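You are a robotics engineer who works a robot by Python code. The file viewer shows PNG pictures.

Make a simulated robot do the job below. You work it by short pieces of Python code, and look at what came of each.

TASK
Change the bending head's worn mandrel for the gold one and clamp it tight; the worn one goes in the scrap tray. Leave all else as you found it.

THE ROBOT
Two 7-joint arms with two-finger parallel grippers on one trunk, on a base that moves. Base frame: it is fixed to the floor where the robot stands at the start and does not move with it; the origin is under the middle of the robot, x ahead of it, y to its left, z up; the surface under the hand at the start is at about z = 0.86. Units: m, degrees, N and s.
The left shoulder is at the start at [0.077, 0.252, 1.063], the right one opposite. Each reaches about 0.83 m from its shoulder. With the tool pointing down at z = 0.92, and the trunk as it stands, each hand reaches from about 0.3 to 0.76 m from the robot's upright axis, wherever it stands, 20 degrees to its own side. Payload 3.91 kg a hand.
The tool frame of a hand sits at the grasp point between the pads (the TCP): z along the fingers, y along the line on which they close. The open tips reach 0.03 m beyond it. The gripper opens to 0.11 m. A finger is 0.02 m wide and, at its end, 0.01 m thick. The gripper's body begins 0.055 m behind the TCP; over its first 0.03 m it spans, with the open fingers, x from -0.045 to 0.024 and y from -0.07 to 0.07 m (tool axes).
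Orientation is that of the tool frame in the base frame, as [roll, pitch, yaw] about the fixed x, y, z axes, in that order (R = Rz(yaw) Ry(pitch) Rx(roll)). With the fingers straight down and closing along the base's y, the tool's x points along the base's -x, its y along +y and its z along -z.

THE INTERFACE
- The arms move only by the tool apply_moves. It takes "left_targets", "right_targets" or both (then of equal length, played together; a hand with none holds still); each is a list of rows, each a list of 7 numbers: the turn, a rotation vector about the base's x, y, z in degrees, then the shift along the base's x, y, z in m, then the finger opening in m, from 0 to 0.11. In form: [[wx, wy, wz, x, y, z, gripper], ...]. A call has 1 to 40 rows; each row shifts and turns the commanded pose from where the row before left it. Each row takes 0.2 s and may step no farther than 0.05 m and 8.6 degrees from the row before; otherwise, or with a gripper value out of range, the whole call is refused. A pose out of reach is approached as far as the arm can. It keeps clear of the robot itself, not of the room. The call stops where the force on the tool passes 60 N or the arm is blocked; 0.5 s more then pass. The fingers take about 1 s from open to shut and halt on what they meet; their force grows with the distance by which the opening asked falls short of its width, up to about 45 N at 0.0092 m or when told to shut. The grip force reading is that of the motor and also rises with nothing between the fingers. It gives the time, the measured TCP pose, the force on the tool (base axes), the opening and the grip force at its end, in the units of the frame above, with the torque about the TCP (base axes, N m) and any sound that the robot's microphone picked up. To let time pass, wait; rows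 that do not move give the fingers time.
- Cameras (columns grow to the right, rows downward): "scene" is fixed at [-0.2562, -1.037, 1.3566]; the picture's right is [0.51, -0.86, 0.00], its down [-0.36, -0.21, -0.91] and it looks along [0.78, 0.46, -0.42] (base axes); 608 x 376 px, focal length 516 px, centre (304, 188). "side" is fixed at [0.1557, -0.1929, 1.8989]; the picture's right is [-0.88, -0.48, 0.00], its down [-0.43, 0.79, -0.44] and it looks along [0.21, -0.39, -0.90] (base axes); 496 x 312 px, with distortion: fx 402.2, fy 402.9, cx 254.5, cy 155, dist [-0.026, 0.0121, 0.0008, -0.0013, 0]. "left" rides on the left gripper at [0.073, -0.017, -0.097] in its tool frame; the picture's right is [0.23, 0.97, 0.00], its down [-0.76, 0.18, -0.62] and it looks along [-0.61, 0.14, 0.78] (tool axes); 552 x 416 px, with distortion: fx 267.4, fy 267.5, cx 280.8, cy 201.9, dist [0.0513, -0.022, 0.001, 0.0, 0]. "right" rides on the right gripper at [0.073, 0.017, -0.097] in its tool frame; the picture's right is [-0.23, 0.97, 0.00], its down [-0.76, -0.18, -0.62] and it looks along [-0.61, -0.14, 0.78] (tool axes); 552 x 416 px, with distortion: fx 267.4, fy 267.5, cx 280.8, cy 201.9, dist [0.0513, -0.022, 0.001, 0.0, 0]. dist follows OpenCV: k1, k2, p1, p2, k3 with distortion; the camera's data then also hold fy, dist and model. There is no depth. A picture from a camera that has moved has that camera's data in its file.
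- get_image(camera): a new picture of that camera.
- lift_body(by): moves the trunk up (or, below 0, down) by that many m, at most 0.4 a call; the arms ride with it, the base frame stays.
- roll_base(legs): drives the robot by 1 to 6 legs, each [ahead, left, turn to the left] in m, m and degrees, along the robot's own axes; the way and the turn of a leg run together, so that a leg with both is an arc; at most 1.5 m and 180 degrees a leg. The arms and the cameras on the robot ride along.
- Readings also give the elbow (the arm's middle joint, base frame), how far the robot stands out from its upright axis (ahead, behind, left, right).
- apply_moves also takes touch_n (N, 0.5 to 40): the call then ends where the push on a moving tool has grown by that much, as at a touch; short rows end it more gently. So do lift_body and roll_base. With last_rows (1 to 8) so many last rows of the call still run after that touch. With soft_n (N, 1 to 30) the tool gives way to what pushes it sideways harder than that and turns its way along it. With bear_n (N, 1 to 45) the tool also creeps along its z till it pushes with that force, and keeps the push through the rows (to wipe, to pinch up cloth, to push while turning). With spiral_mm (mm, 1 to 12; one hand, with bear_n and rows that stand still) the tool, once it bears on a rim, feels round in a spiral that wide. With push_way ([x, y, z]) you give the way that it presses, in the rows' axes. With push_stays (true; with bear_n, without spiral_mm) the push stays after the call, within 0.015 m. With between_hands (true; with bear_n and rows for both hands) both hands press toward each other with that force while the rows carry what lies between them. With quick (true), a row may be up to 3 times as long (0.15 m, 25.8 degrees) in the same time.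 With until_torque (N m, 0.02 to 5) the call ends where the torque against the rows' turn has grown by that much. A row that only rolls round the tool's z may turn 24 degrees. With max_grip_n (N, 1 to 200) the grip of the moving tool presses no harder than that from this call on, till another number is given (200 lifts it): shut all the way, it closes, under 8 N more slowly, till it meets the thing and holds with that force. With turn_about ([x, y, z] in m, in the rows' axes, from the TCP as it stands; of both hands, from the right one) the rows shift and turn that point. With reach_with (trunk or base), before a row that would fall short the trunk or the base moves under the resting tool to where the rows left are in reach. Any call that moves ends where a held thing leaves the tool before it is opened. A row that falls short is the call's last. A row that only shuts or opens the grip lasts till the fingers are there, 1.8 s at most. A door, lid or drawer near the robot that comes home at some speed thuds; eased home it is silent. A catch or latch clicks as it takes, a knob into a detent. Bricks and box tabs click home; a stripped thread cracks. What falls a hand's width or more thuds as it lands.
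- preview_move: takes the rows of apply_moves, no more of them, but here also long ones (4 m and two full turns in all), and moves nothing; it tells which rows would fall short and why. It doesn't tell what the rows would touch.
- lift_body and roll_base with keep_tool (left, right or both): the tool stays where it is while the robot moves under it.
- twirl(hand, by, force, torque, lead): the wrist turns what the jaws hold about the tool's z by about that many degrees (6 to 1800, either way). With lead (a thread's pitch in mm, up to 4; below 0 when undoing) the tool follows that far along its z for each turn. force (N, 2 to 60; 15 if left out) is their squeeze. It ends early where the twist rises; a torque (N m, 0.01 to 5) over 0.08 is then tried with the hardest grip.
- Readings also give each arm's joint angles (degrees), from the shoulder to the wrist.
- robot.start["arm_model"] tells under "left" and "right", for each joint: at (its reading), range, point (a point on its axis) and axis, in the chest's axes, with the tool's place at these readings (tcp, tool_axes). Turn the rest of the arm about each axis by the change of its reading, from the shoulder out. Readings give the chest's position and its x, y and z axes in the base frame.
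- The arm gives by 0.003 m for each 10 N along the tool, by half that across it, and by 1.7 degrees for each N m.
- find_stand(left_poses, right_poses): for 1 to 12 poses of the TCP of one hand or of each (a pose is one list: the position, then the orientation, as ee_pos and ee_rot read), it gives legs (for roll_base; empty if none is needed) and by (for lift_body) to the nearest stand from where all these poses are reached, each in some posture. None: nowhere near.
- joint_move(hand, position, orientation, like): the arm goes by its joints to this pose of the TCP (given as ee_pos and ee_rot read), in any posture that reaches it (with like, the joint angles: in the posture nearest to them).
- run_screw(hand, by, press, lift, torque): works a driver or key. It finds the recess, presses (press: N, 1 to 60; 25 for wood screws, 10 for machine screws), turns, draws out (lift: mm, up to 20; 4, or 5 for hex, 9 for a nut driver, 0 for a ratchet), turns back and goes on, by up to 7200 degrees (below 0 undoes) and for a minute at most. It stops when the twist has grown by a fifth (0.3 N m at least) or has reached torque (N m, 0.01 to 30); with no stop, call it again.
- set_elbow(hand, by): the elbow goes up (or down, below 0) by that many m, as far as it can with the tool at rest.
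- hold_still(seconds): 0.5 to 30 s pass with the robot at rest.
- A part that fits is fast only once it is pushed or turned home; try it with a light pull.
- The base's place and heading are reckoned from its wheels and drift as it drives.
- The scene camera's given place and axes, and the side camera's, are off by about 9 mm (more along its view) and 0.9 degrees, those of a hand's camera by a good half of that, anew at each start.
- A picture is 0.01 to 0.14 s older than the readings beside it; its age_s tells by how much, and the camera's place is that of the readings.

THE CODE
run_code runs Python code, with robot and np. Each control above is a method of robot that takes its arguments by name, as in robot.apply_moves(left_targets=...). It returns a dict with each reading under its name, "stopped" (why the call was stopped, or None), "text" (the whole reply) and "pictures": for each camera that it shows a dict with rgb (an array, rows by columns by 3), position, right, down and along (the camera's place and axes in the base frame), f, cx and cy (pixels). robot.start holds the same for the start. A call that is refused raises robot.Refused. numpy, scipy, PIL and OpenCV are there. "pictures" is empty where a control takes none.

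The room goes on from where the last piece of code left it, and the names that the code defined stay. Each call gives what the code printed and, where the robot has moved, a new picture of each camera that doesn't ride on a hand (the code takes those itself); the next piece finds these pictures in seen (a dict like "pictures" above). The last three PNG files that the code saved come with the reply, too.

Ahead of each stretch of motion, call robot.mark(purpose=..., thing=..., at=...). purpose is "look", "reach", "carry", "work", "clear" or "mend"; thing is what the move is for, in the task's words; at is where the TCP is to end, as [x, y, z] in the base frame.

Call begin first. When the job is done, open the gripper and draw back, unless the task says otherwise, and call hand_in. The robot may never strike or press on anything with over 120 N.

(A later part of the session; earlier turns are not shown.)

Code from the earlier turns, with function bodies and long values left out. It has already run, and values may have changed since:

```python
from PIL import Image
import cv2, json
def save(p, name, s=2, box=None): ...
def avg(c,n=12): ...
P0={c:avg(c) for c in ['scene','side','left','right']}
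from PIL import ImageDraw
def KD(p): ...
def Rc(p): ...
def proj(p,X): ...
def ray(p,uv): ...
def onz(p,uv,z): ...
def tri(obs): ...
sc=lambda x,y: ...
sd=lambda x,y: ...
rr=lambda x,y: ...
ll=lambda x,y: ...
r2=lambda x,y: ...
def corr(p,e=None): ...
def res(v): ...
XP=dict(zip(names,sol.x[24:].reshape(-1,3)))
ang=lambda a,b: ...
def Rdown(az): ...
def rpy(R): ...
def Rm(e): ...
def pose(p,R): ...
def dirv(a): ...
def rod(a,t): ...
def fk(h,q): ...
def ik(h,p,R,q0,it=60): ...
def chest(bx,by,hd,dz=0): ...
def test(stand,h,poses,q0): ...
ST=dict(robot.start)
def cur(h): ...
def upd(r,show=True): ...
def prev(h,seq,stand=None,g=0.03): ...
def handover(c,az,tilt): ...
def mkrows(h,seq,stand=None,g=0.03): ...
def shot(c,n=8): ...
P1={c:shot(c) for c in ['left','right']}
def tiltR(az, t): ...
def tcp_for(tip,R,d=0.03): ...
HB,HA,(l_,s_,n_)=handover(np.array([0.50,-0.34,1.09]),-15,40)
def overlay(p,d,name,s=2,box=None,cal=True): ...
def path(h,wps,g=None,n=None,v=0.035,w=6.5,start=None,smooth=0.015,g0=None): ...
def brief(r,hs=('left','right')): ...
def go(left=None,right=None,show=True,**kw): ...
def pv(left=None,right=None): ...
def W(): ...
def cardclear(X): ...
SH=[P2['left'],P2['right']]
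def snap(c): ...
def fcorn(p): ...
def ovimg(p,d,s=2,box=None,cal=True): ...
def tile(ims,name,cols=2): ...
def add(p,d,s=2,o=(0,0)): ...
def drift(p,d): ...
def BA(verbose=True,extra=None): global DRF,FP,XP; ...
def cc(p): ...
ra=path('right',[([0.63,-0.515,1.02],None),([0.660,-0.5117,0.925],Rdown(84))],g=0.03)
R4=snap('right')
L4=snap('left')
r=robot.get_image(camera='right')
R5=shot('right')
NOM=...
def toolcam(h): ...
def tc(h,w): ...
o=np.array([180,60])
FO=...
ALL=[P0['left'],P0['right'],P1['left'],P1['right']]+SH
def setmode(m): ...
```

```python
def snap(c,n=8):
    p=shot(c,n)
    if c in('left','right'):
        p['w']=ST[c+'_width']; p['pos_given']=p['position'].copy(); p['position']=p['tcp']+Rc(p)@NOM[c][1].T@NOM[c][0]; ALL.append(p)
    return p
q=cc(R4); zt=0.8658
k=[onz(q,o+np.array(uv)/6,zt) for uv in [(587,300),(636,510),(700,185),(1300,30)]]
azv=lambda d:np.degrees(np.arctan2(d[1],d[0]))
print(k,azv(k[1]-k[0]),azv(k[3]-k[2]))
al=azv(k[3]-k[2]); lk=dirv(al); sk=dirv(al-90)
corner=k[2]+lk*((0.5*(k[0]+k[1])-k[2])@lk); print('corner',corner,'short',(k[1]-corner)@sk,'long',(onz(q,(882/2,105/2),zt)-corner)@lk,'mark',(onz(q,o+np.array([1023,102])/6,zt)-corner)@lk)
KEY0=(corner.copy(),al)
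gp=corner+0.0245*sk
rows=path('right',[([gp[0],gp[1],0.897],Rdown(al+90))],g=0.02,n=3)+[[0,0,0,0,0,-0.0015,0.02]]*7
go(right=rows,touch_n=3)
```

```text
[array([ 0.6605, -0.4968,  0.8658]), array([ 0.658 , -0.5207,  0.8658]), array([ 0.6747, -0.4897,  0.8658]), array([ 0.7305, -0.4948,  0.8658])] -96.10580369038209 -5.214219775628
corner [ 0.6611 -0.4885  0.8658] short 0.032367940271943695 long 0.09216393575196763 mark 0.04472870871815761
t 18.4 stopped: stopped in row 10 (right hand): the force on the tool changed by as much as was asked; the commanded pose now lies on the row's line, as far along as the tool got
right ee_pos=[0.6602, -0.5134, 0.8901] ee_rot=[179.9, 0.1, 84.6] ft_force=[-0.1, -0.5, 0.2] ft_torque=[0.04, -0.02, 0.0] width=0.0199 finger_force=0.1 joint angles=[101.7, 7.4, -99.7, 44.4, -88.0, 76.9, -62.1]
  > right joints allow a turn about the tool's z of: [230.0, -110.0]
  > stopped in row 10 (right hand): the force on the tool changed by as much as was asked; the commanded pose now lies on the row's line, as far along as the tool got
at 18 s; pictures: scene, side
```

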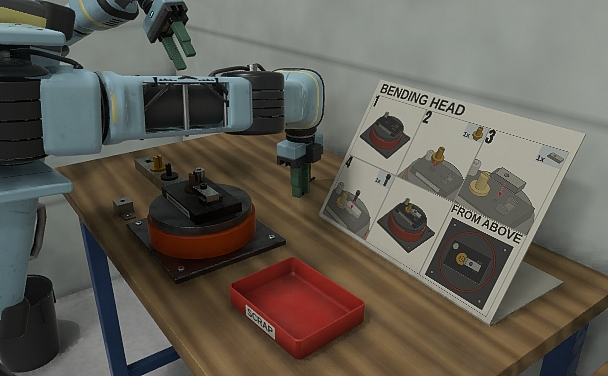

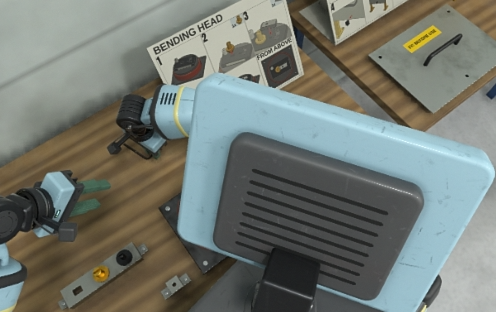

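```python
R6=snap('right')
go(right=[[0,0,0,0,0,0.0003,0.0],[0,0,0,0,0,0,0.0],[0,0,0,0,0,0,0.0],[0,0,0,0,0,0,0.0]],max_grip_n=20)
R7=snap('right')
tile([ovimg(R6,{**XP,**fcorn(R6)},4,(220,20,520,220)),ovimg(R7,{**XP,**fcorn(R7)},4,(220,20,520,220))],'a.png',1)
```

```text
t 19.9 stopped: None
right ee_pos=[0.6601, -0.5135, 0.8902] ee_rot=[179.9, 0.1, 84.9] ft_force=[1.0, 0.6, -0.1] ft_torque=[0.01, -0.03, 0.0] width=0.006 finger_force=19.1 joint angles=[101.7, 7.5, -99.7, 44.5, -88.0, 76.9, -62.5]
  > left_mean force: [0.18, -0.06, -0.03]
  > right_mean force: [-0.28, -0.3, 0.19]
  > right joints allow a turn about the tool's z of: [230.0, -110.0]
at 20 s; pictures: scene, side, a.png
```

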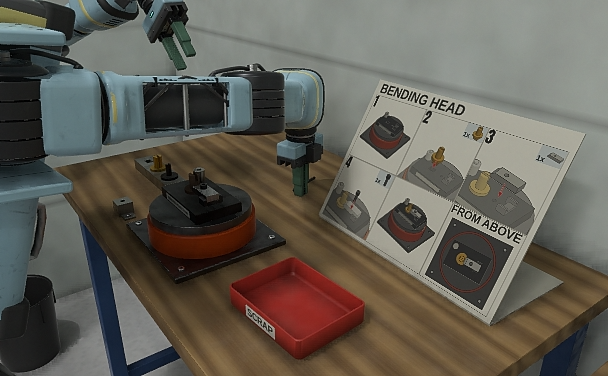

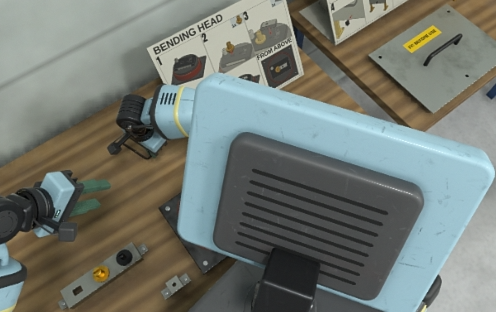

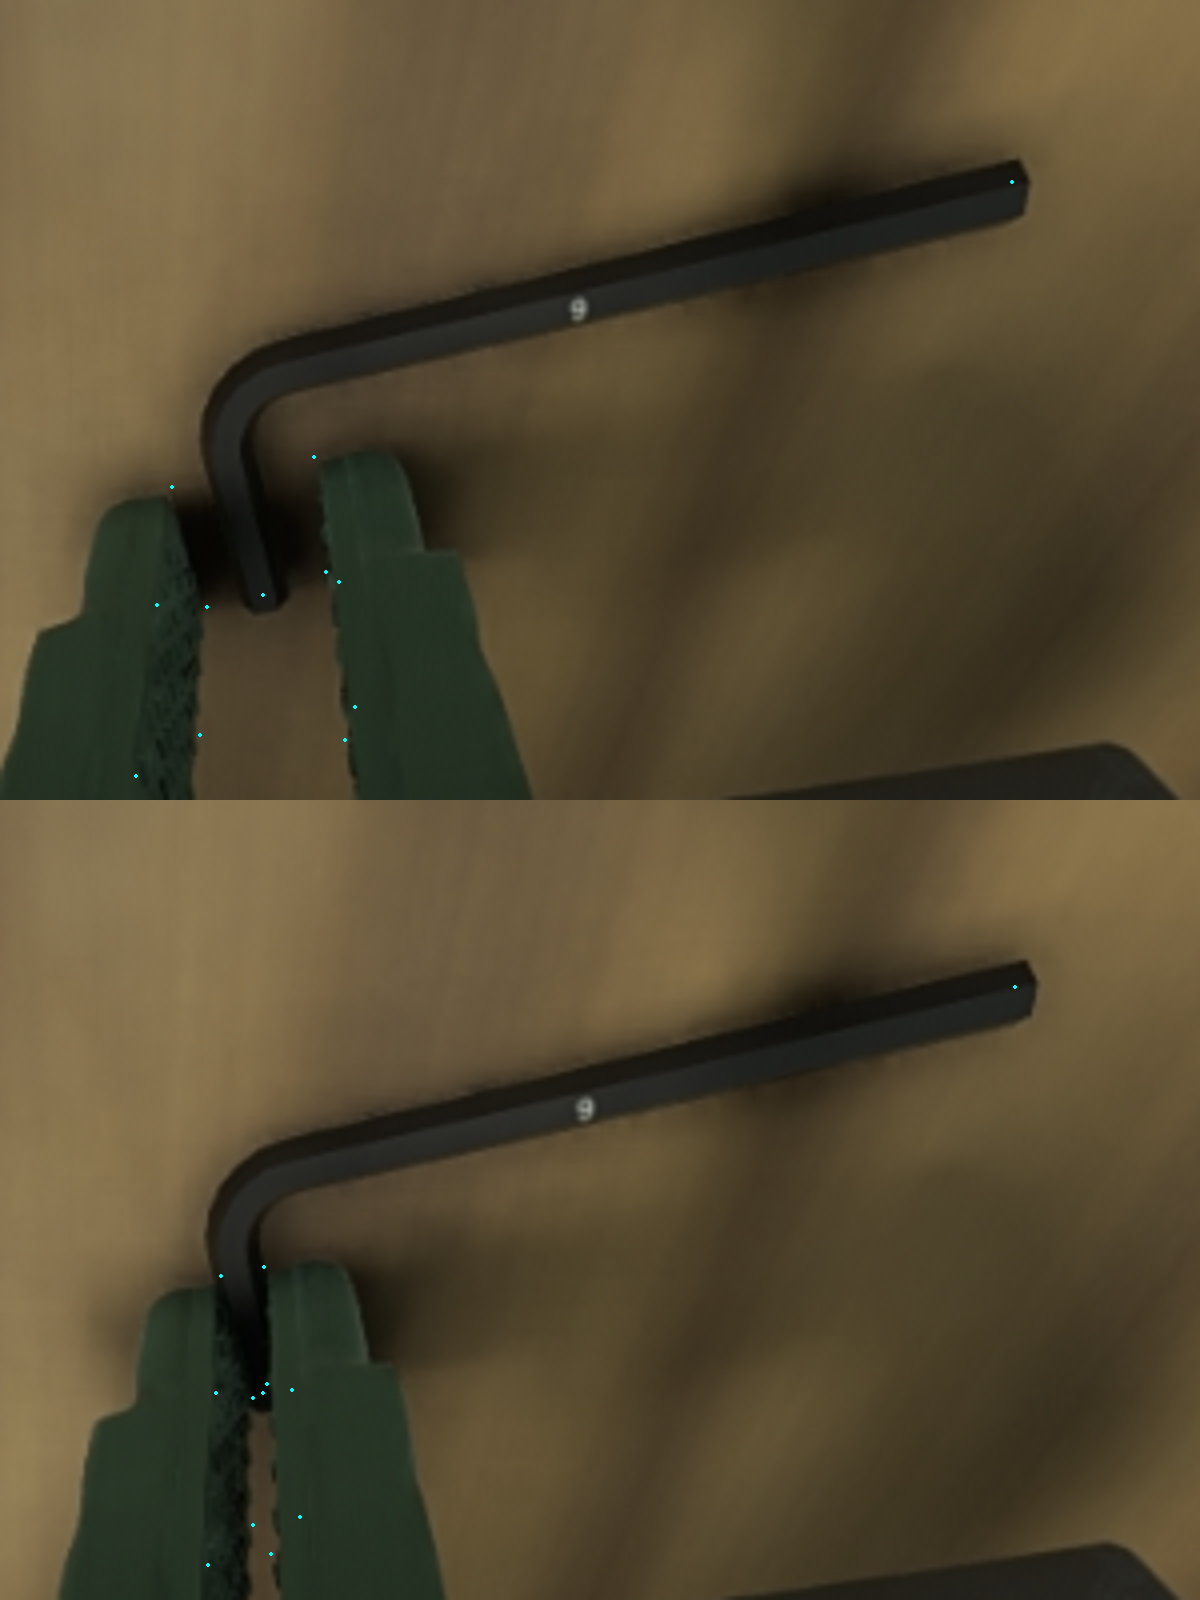

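```python
KPICK=cur('right')
kB=np.array([0.025,0.0,0.0272])
cH=np.array([0.50,-0.345,1.085])
pB=cH-HB[1]@kB
robot.mark(purpose="carry",thing="hex key",at=list(map(float,pB)))
p,R=cur('right')
ra=path('right',[(p+[-0.003,0.002,0.05],R),(pB+0.05*s_+[0.03,0,0],None),(pB,HB[1])],g=0.0)
if pv(right=ra): go(right=ra)
def keypts(c,l,s): return {'k':np.array([c+0.0325*s,c+0.02*s,c+0.01*s,c+0.01*l,c+0.045*l,c+0.092*l])}
def keyB(kB=kB):
    p,R=cur('right'); return p+R@kB,R[:,1],-R[:,0]
R8=snap('right');L8=snap('left')
tile([ovimg(R8,keypts(*keyB()),4,(220,20,520,220)),ovimg(L8,keypts(*keyB()),4,(120,20,420,220))],'a.png',1)
tile([ovimg(R8,XP,2),ovimg(L8,XP,2)],'b.png',1)
```

```text
every row is in reach
t 22.6 stopped: None
right ee_pos=[0.4898, -0.3795, 1.0842] ee_rot=[-179.5, -50.0, 74.9] ft_force=[0.4, 0.2, -0.4] ft_torque=[-0.01, 0.02, -0.03] width=0.006 finger_force=18.9 joint angles=[101.0, 41.4, -78.8, 114.6, -75.6, 50.5, -23.0]
  > right joints allow a turn about the tool's z of: [280.0, -150.0]
at 23 s; pictures: scene, side, a.png, b.png
```

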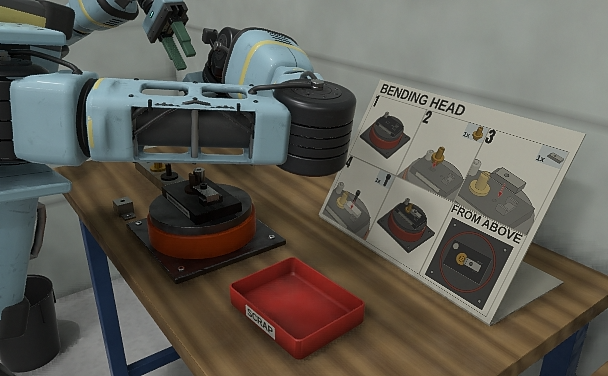

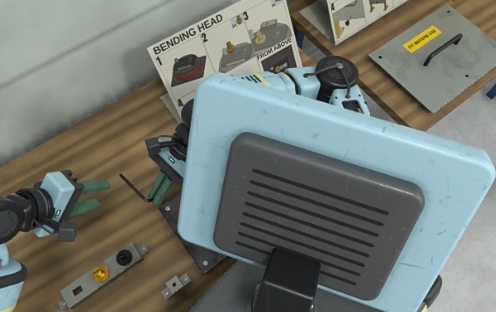

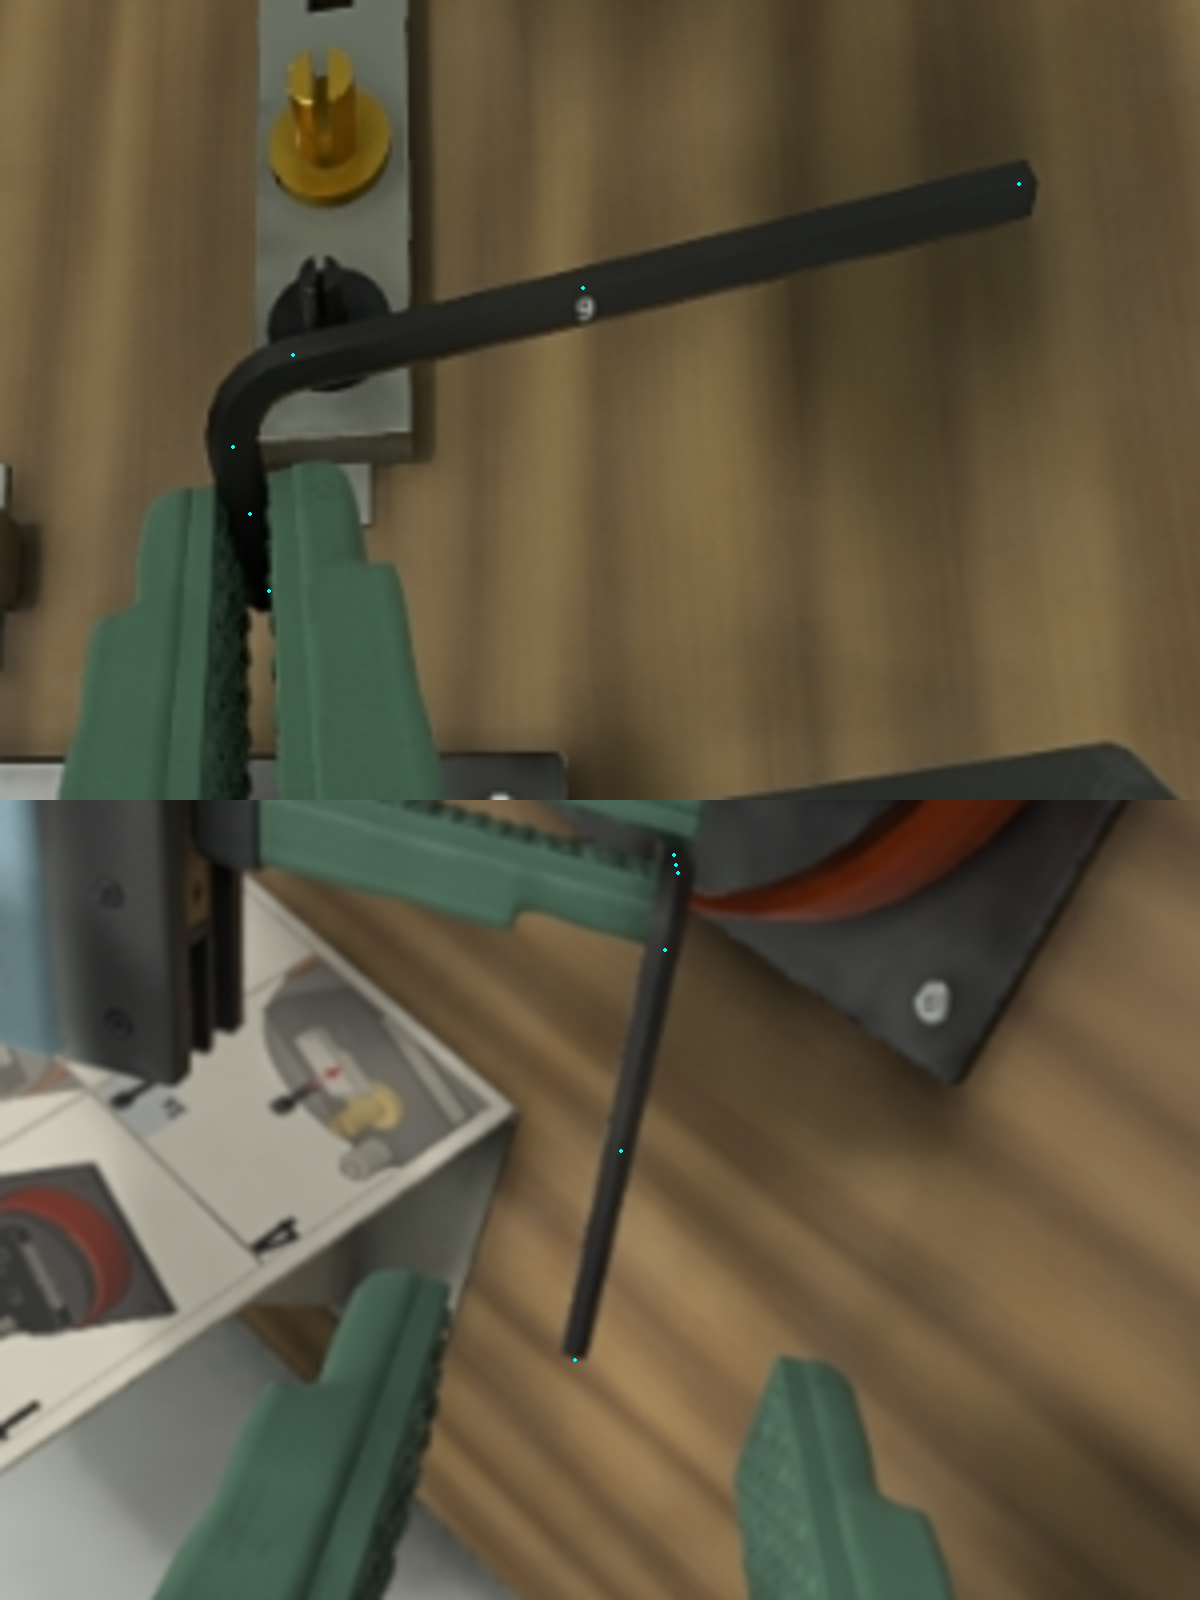

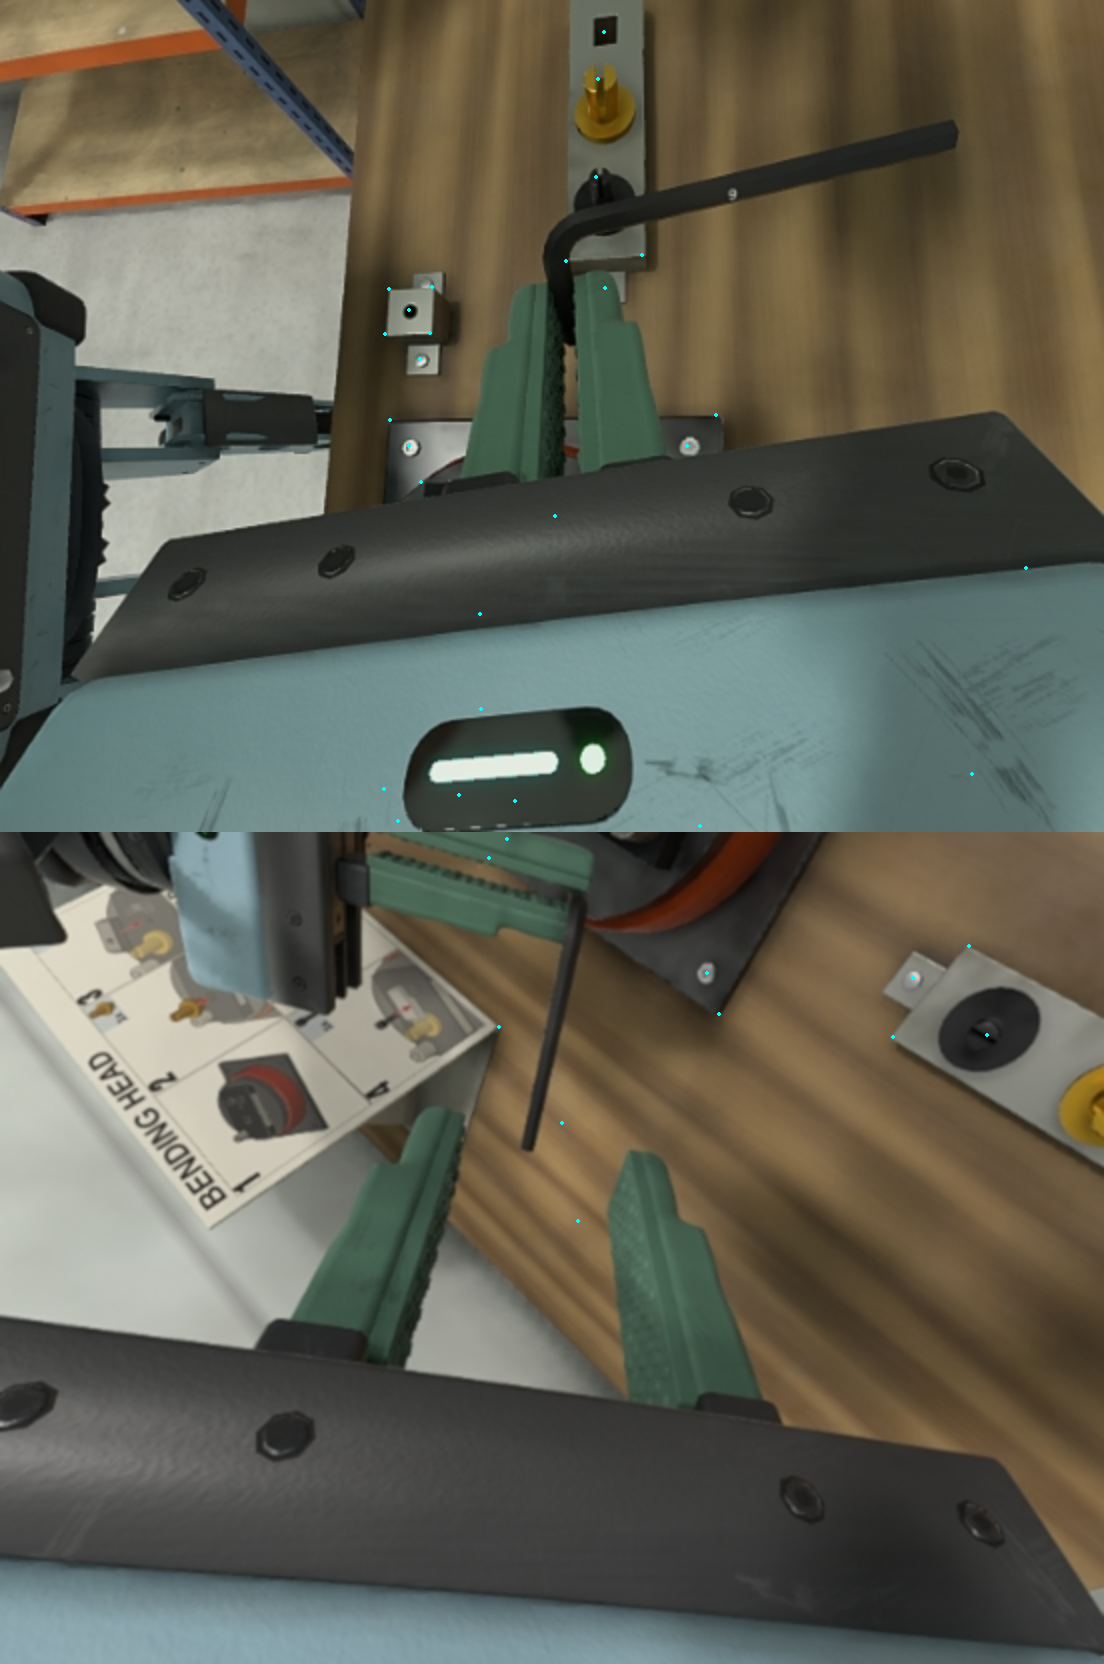

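```python
ck,lk,sk=keyB(); RA=np.array([-lk,np.cross(sk,-lk),sk]).T
pA=ck+0.046*lk-0.02*sk
robot.mark(purpose="reach",thing="hex key",at=list(map(float,pA)))
la=path('left',[(pA,RA)],g=0.022,v=0.025)
if pv(left=la): go(left=la)
R9=snap('right');L9=snap('left')
tile([ovimg(R9,{**keypts(*keyB()),**fcorn(L9)},4,(220,0,520,200)),ovimg(L9,{**keypts(*keyB()),**fcorn(L9)},4,(120,20,420,260))],'a.png',1)
p,R=cur('left'); print(R.T@(keyB()[0]-p),R.T@keyB()[1],R.T@keyB()[2])
```

```text
every row is in reach
t 24.3 stopped: None
left ee_pos=[0.5476, -0.343, 1.1003] ee_rot=[-140.2, 0.0, 165.1] ft_force=[0.1, -0.1, -0.1] ft_torque=[-0.02, 0.01, -0.01] width=0.0221 finger_force=0.1 joint angles=[93.9, 30.8, -61.4, 102.5, 95.9, -75.6, 67.7]
  > left joints allow a turn about the tool's z of: [240.0, -100.0]
[ 0.0462 -0.0008  0.0193] [-1.      0.0043  0.0023] [ 0.0022 -0.0035  1.    ]
at 24 s; pictures: scene, side, a.png
```

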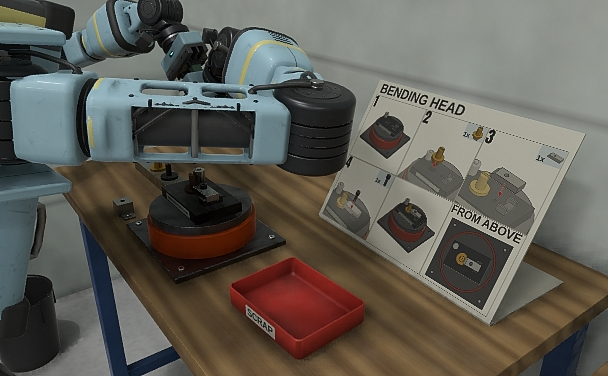

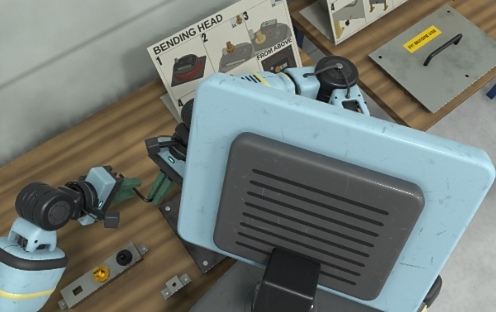

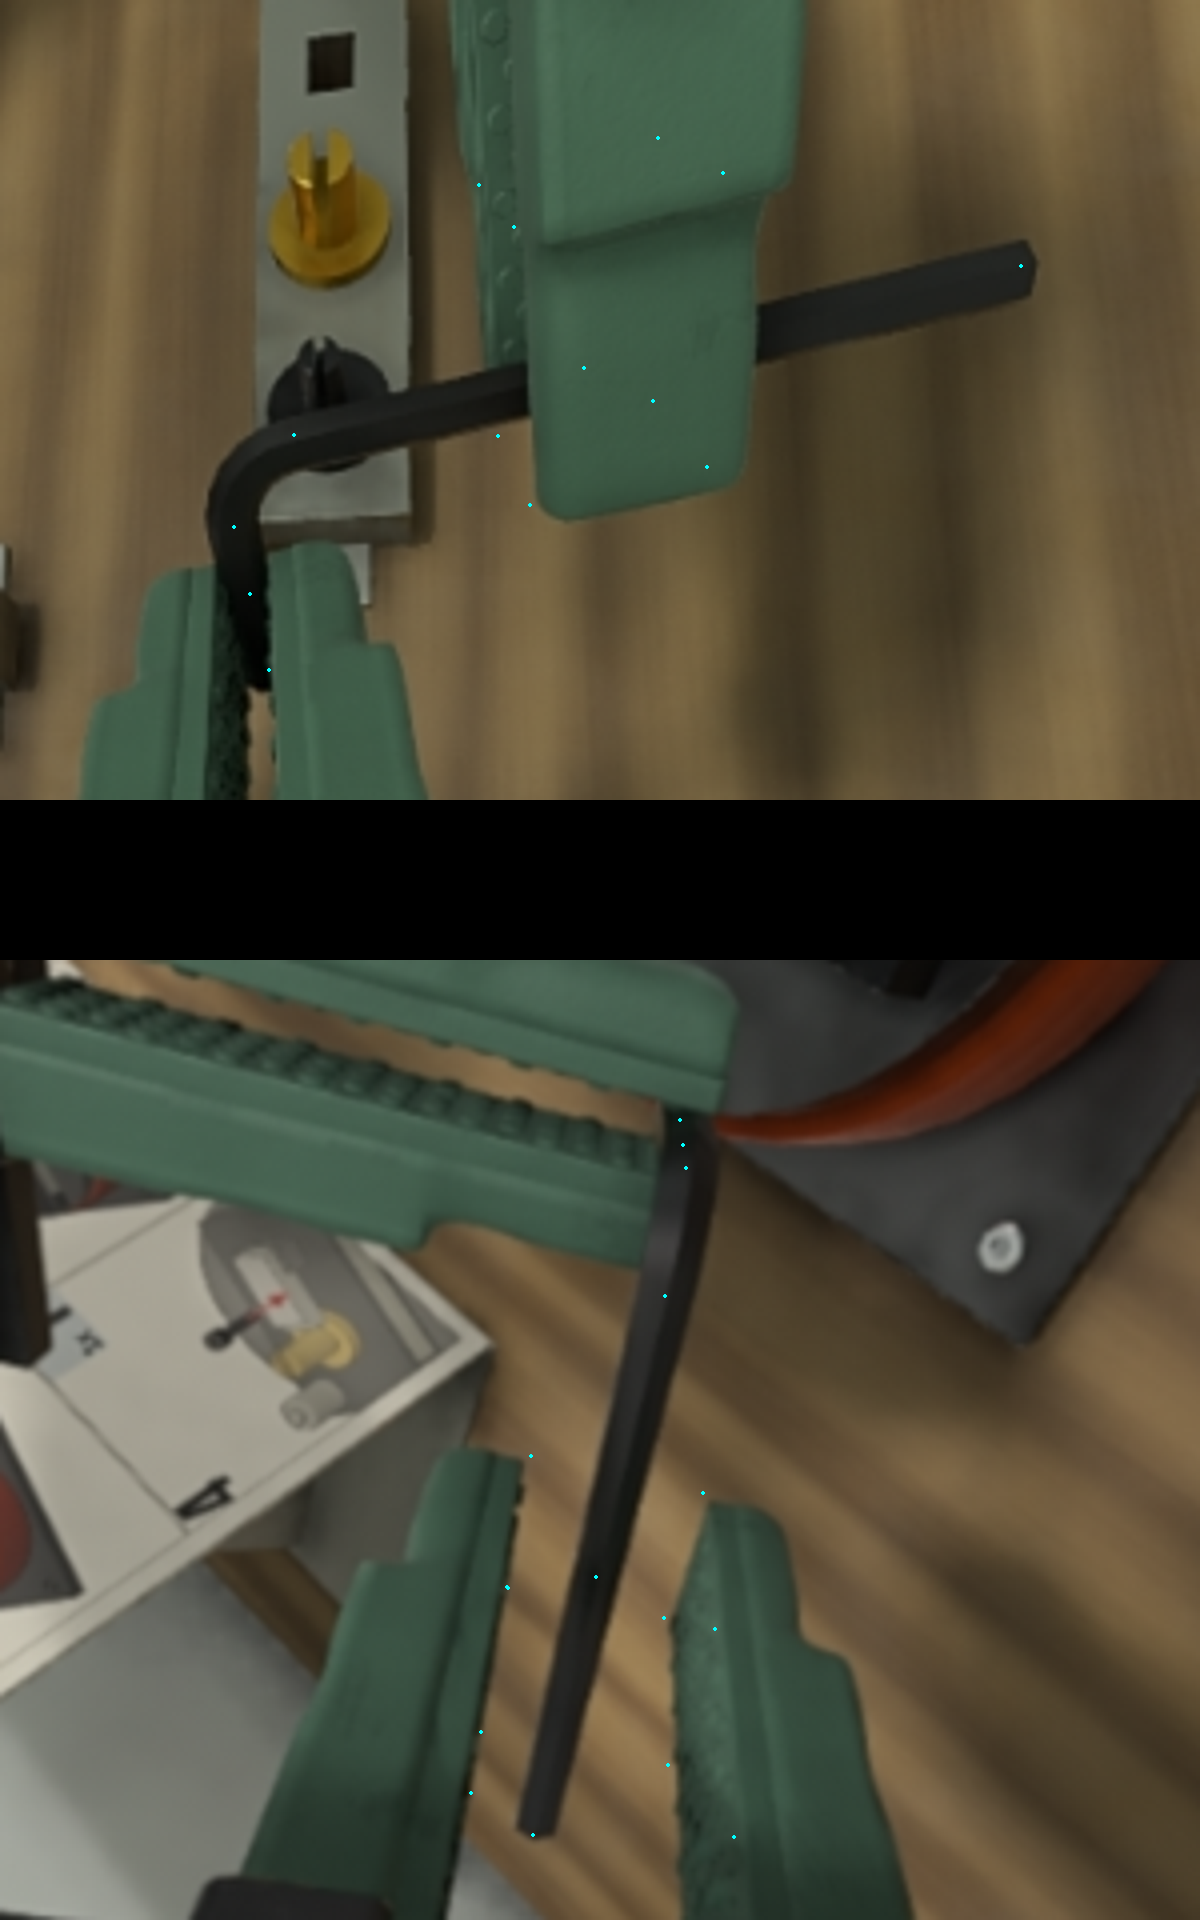

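```python
Z=lambda g,n=1:[[0,0,0,0,0,0,g]]*n
go(left=Z(0.0,2),max_grip_n=200)
HOV=(cur('left'),cur('right'))
L10=snap('left');R10=snap('right')
sx=XP['screw']
Rw=tiltR(70,68); pw=sx-0.135*dirv(70)+[0,0,0.035]
robot.mark(purpose="clear",thing="hex key",at=list(map(float,pw)))
p,R=cur('right')
ra=Z(0.016,1)+path('right',[(p-0.04*R[:,2],R),(pw+[0.01,0.02,0.05],None),(pw,Rw)],g=0.016)
for i,rw in enumerate(ra):
    if i>3: ra[i]=rw[:6]+[0.05]
if ST['left_width']>0.002 and pv(right=ra): go(right=ra)
R11=snap('right');L11=snap('left')
kA=np.array([0.0462,0,0.0193])
def keyA():
    p,R=cur('left'); return p+R@kA,-R[:,0],R[:,2]
tile([ovimg(L10,keypts(*keyA()),5,(220,30,340,260)),ovimg(L11,keypts(*keyA()),5,(220,30,340,260))],'a.png',2)
overlay(R11,XP,'b.png',4,(100,40,460,280))
```

```text
t 25.0 stopped: None
left ee_pos=[0.5477, -0.3431, 1.1002] ee_rot=[-139.7, -0.5, 165.1] ft_force=[-0.7, 0.4, -0.4] ft_torque=[-0.01, 0.02, 0.02] width=0.0047 finger_force=45.2 joint angles=[93.7, 30.9, -61.2, 102.3, 96.2, -75.5, 67.6]
  > left_mean force: [-0.09, -0.12, 0.26]
  > right_mean force: [-0.13, 0.01, -0.17]
  > left joints allow a turn about the tool's z of: [240.0, -100.0]
every row is in reach
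t 28.1 stopped: None
right ee_pos=[0.3477, -0.591, 1.0089] ee_rot=[179.5, -68.0, 70.5] ft_force=[0.1, -0.2, -0.7] ft_torque=[0.0, 0.0, 0.01] width=0.0498 finger_force=0.1 joint angles=[68.3, 88.1, -71.0, 121.4, -26.7, 46.7, -94.7]
  > right joints allow a turn about the tool's z of: [260.0, -70.0]
at 28 s; pictures: scene, side, a.png, b.png
```

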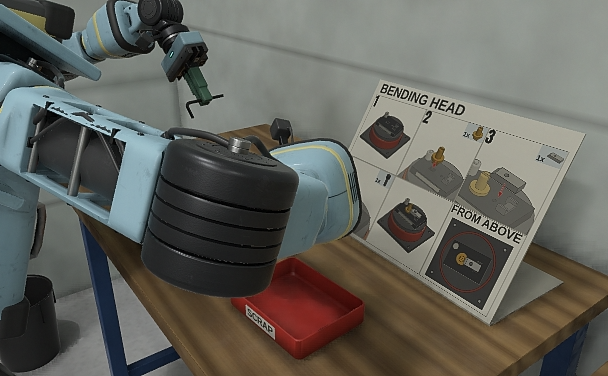

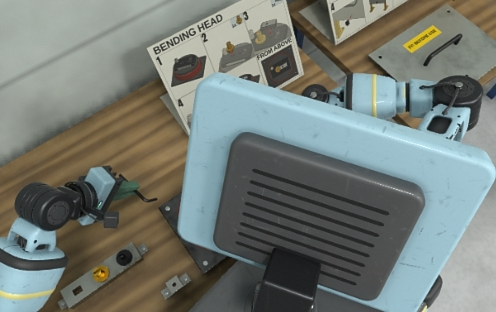

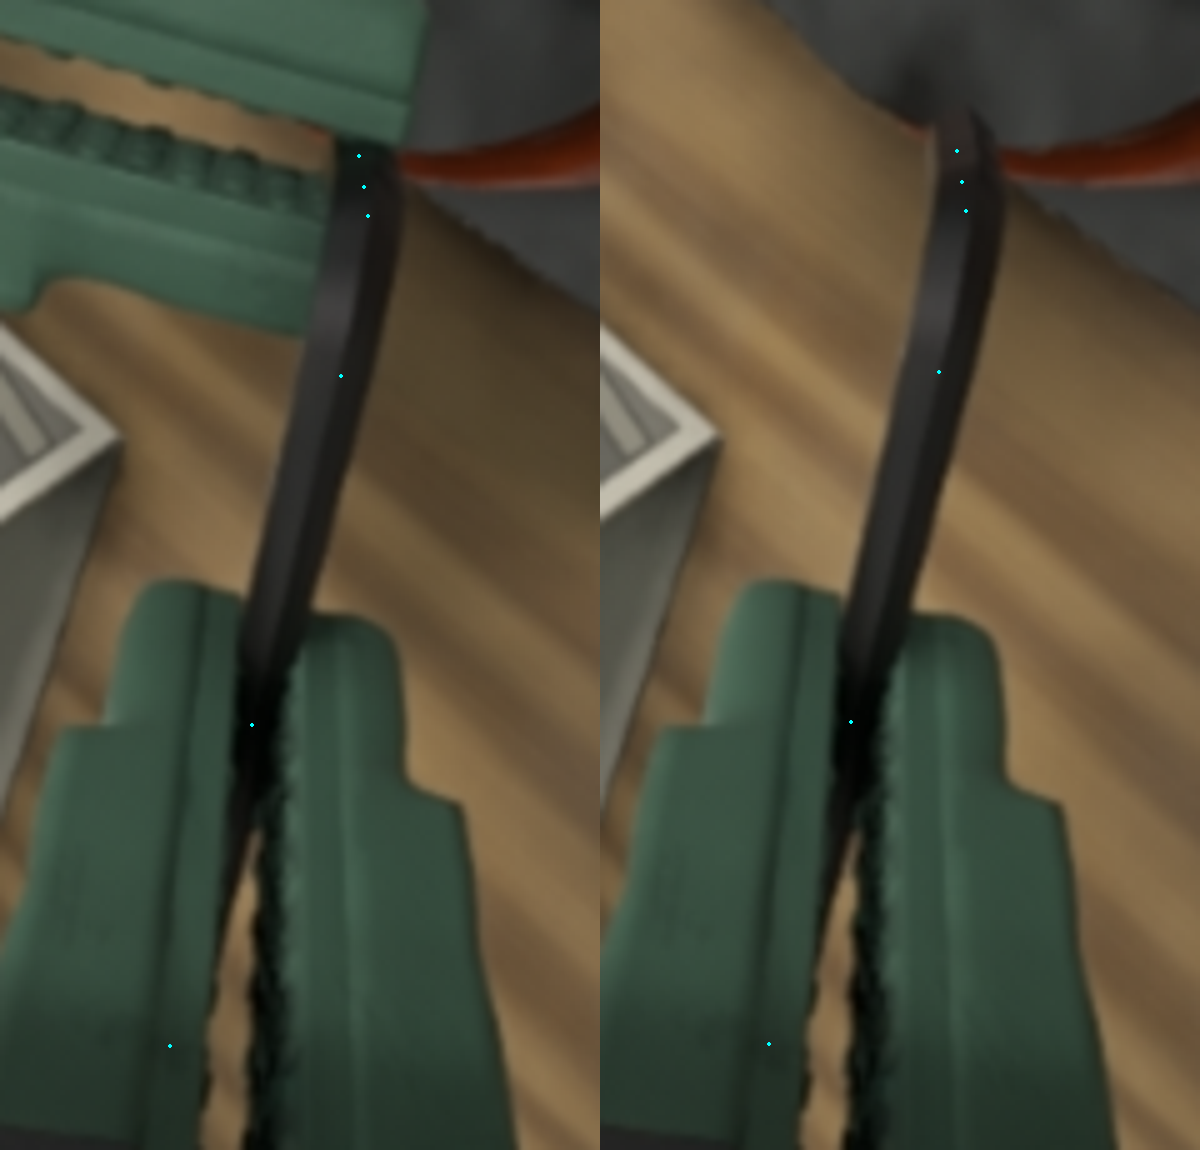

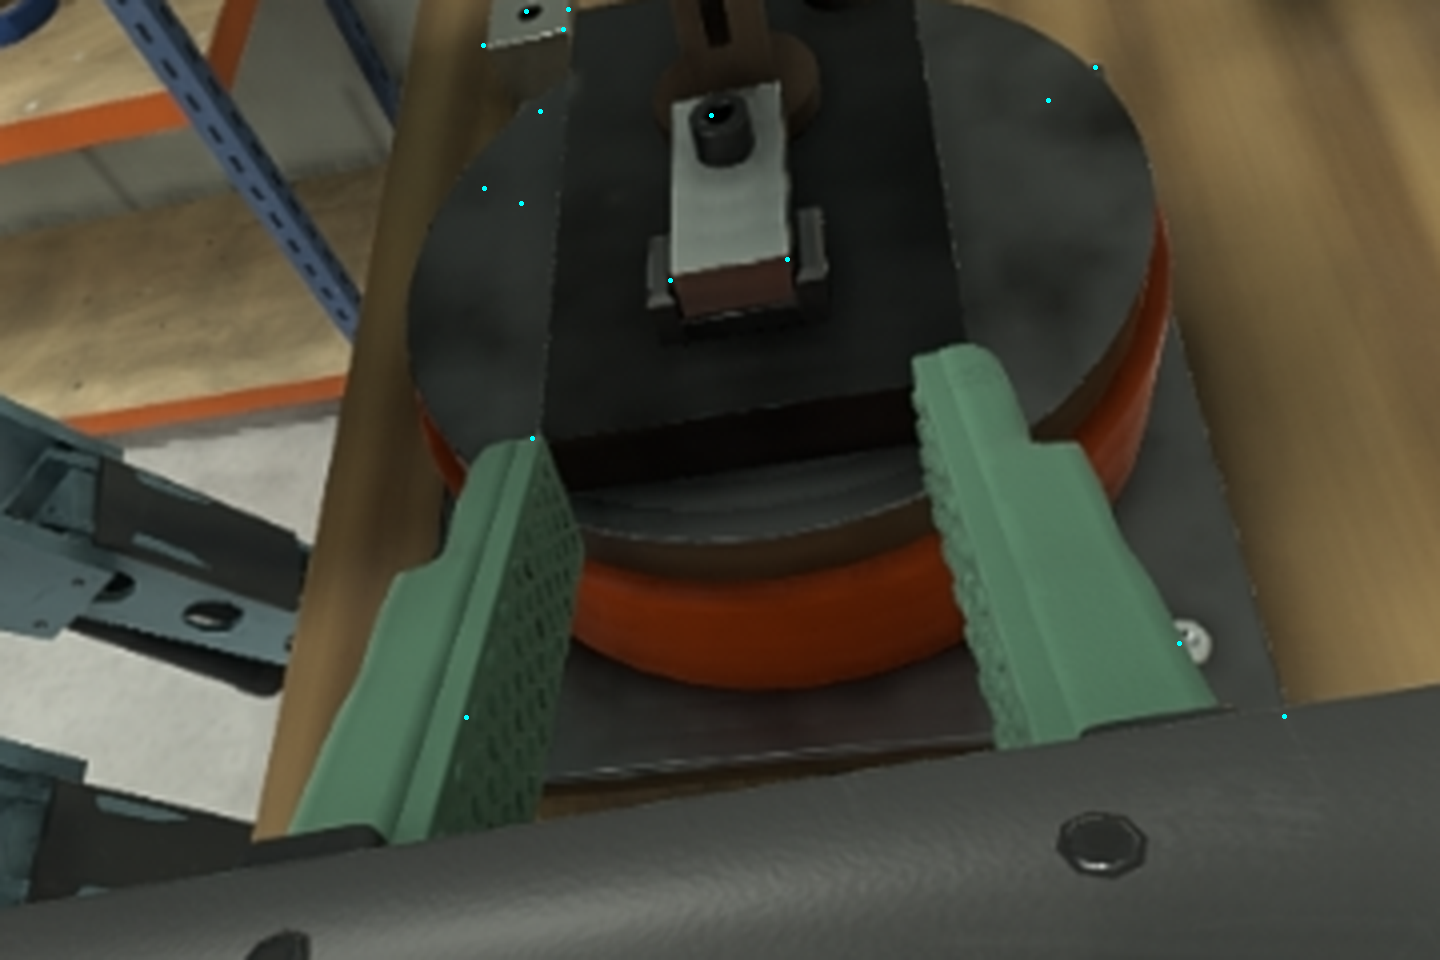

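```python
def fshot(c,n=40):
    ps=[robot.get_image(camera=c)['pictures'][c]['rgb'].astype(np.float32) for i in range(n)]
    p=snap(c,1); p['fl']=np.mean(ps,0); p['rgb']=np.clip(p['fl']+.5,0,255).astype(np.uint8); return p
def ortho(p,c,half=0.012,px=600,az=0,gain=None):
    """plan view on the plane z=c[2]; right = az, up = az+90"""
    t=(np.arange(px)+.5-px/2)/px*2*half; gx,gy=np.meshgrid(t,-t)
    X=np.array(c)+gx.reshape(-1,1)*dirv(az)+gy.reshape(-1,1)*dirv(az+90)
    uv=(proj(cc(p),X)-0.5).astype(np.float32).reshape(px,px,2)
    im=cv2.remap(p.get('fl',p['rgb']).astype(np.float32),uv[...,0],uv[...,1],cv2.INTER_CUBIC)
    if gain: im=im*gain
    return Image.fromarray(np.clip(im,0,255).astype(np.uint8))
def cross(im):
    d=ImageDraw.Draw(im); w=im.width/2; d.line([w-6,w,w+6,w],fill=(0,255,255)); d.line([w,w-6,w,w+6],fill=(0,255,255)); return im
R11=fshot('right')
tile([cross(ortho(R11,sx,gain=4)),cross(ortho(P0['right'],sx,gain=4)),cross(ortho(P1['right'],sx,gain=4))],'a.png',3)
```

```text
at 28 s; pictures: a.png
```

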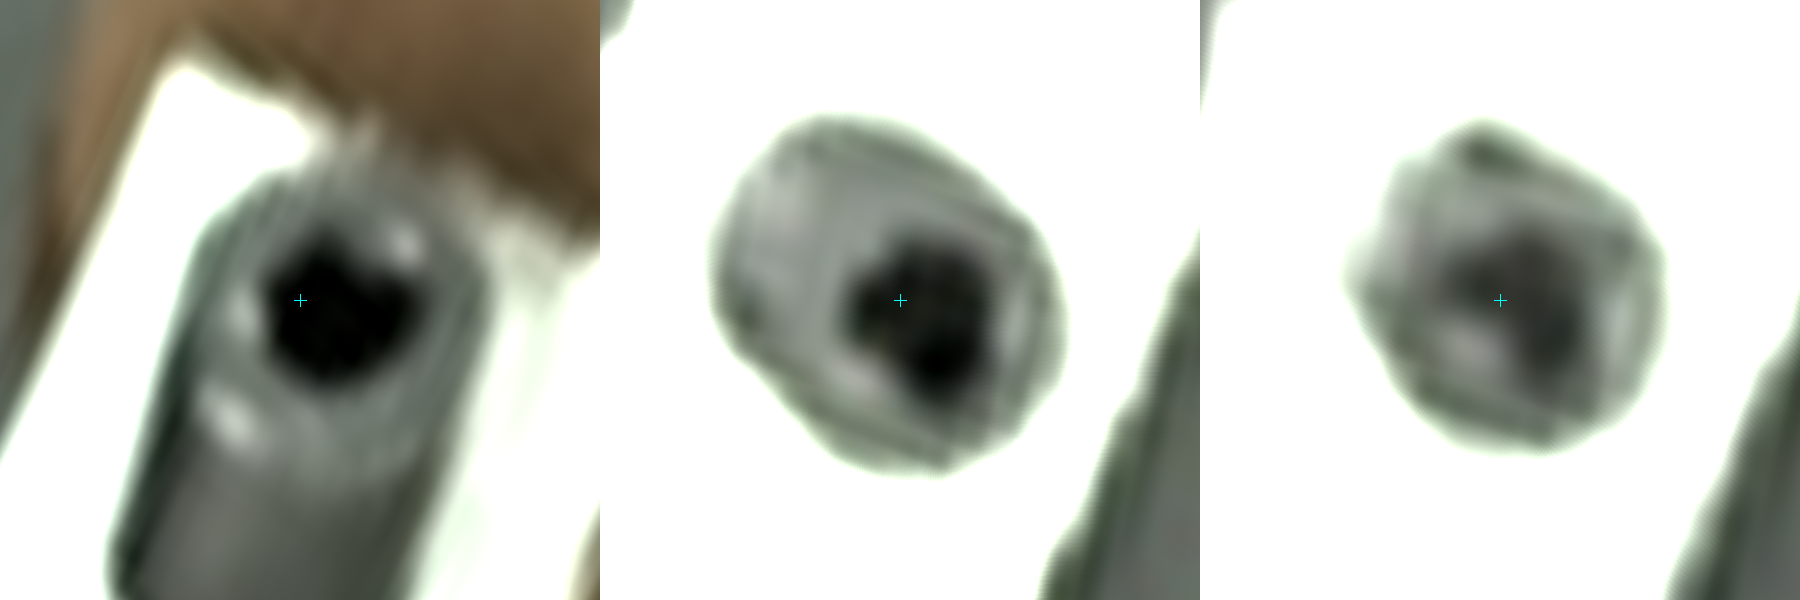

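```python
sx=XP['screw']+[0.0012,-0.0004,0]
tipA=kA+[0,0,0.0325]
def keypose(tip,a): R=Rdown(a+180); return np.array(tip)-R@tipA,R
P,Q=keypose(sx+0.014*dirv(40)+[0,0,0.012],310)
robot.mark(purpose="carry",thing="hex key",at=list(map(float,keypose(sx,310)[0])))
la=path('left',[(P+[0.012,0.012,0.03],Q),(P,Q)],g=0.0,v=0.03)
if pv(left=la): go(left=la)
L12=fshot('left');R12=fshot('right')
tile([ovimg(L12,{**keypts(*keyA()),**XP},5,(160,0,400,160)),ovimg(R12,{**keypts(*keyA()),**XP},5,(200,0,440,160))],'a.png',1)
tile([cross(ortho(L12,sx,gain=4)),cross(ortho(R12,sx,gain=4))],'b.png',2)
```

```text
every row is in reach
t 30.9 stopped: None
left ee_pos=[0.4348, -0.4884, 1.0402] ee_rot=[179.9, 0.1, 129.9] ft_force=[-0.1, -0.3, -0.2] ft_torque=[-0.03, -0.01, -0.02] width=0.0047 finger_force=44.8 joint angles=[108.2, -10.6, -83.4, 77.7, 87.1, -96.4, 53.0]
  > left joints allow a turn about the tool's z of: [220.0, -120.0]
at 31 s; pictures: scene, side, a.png, b.png
```

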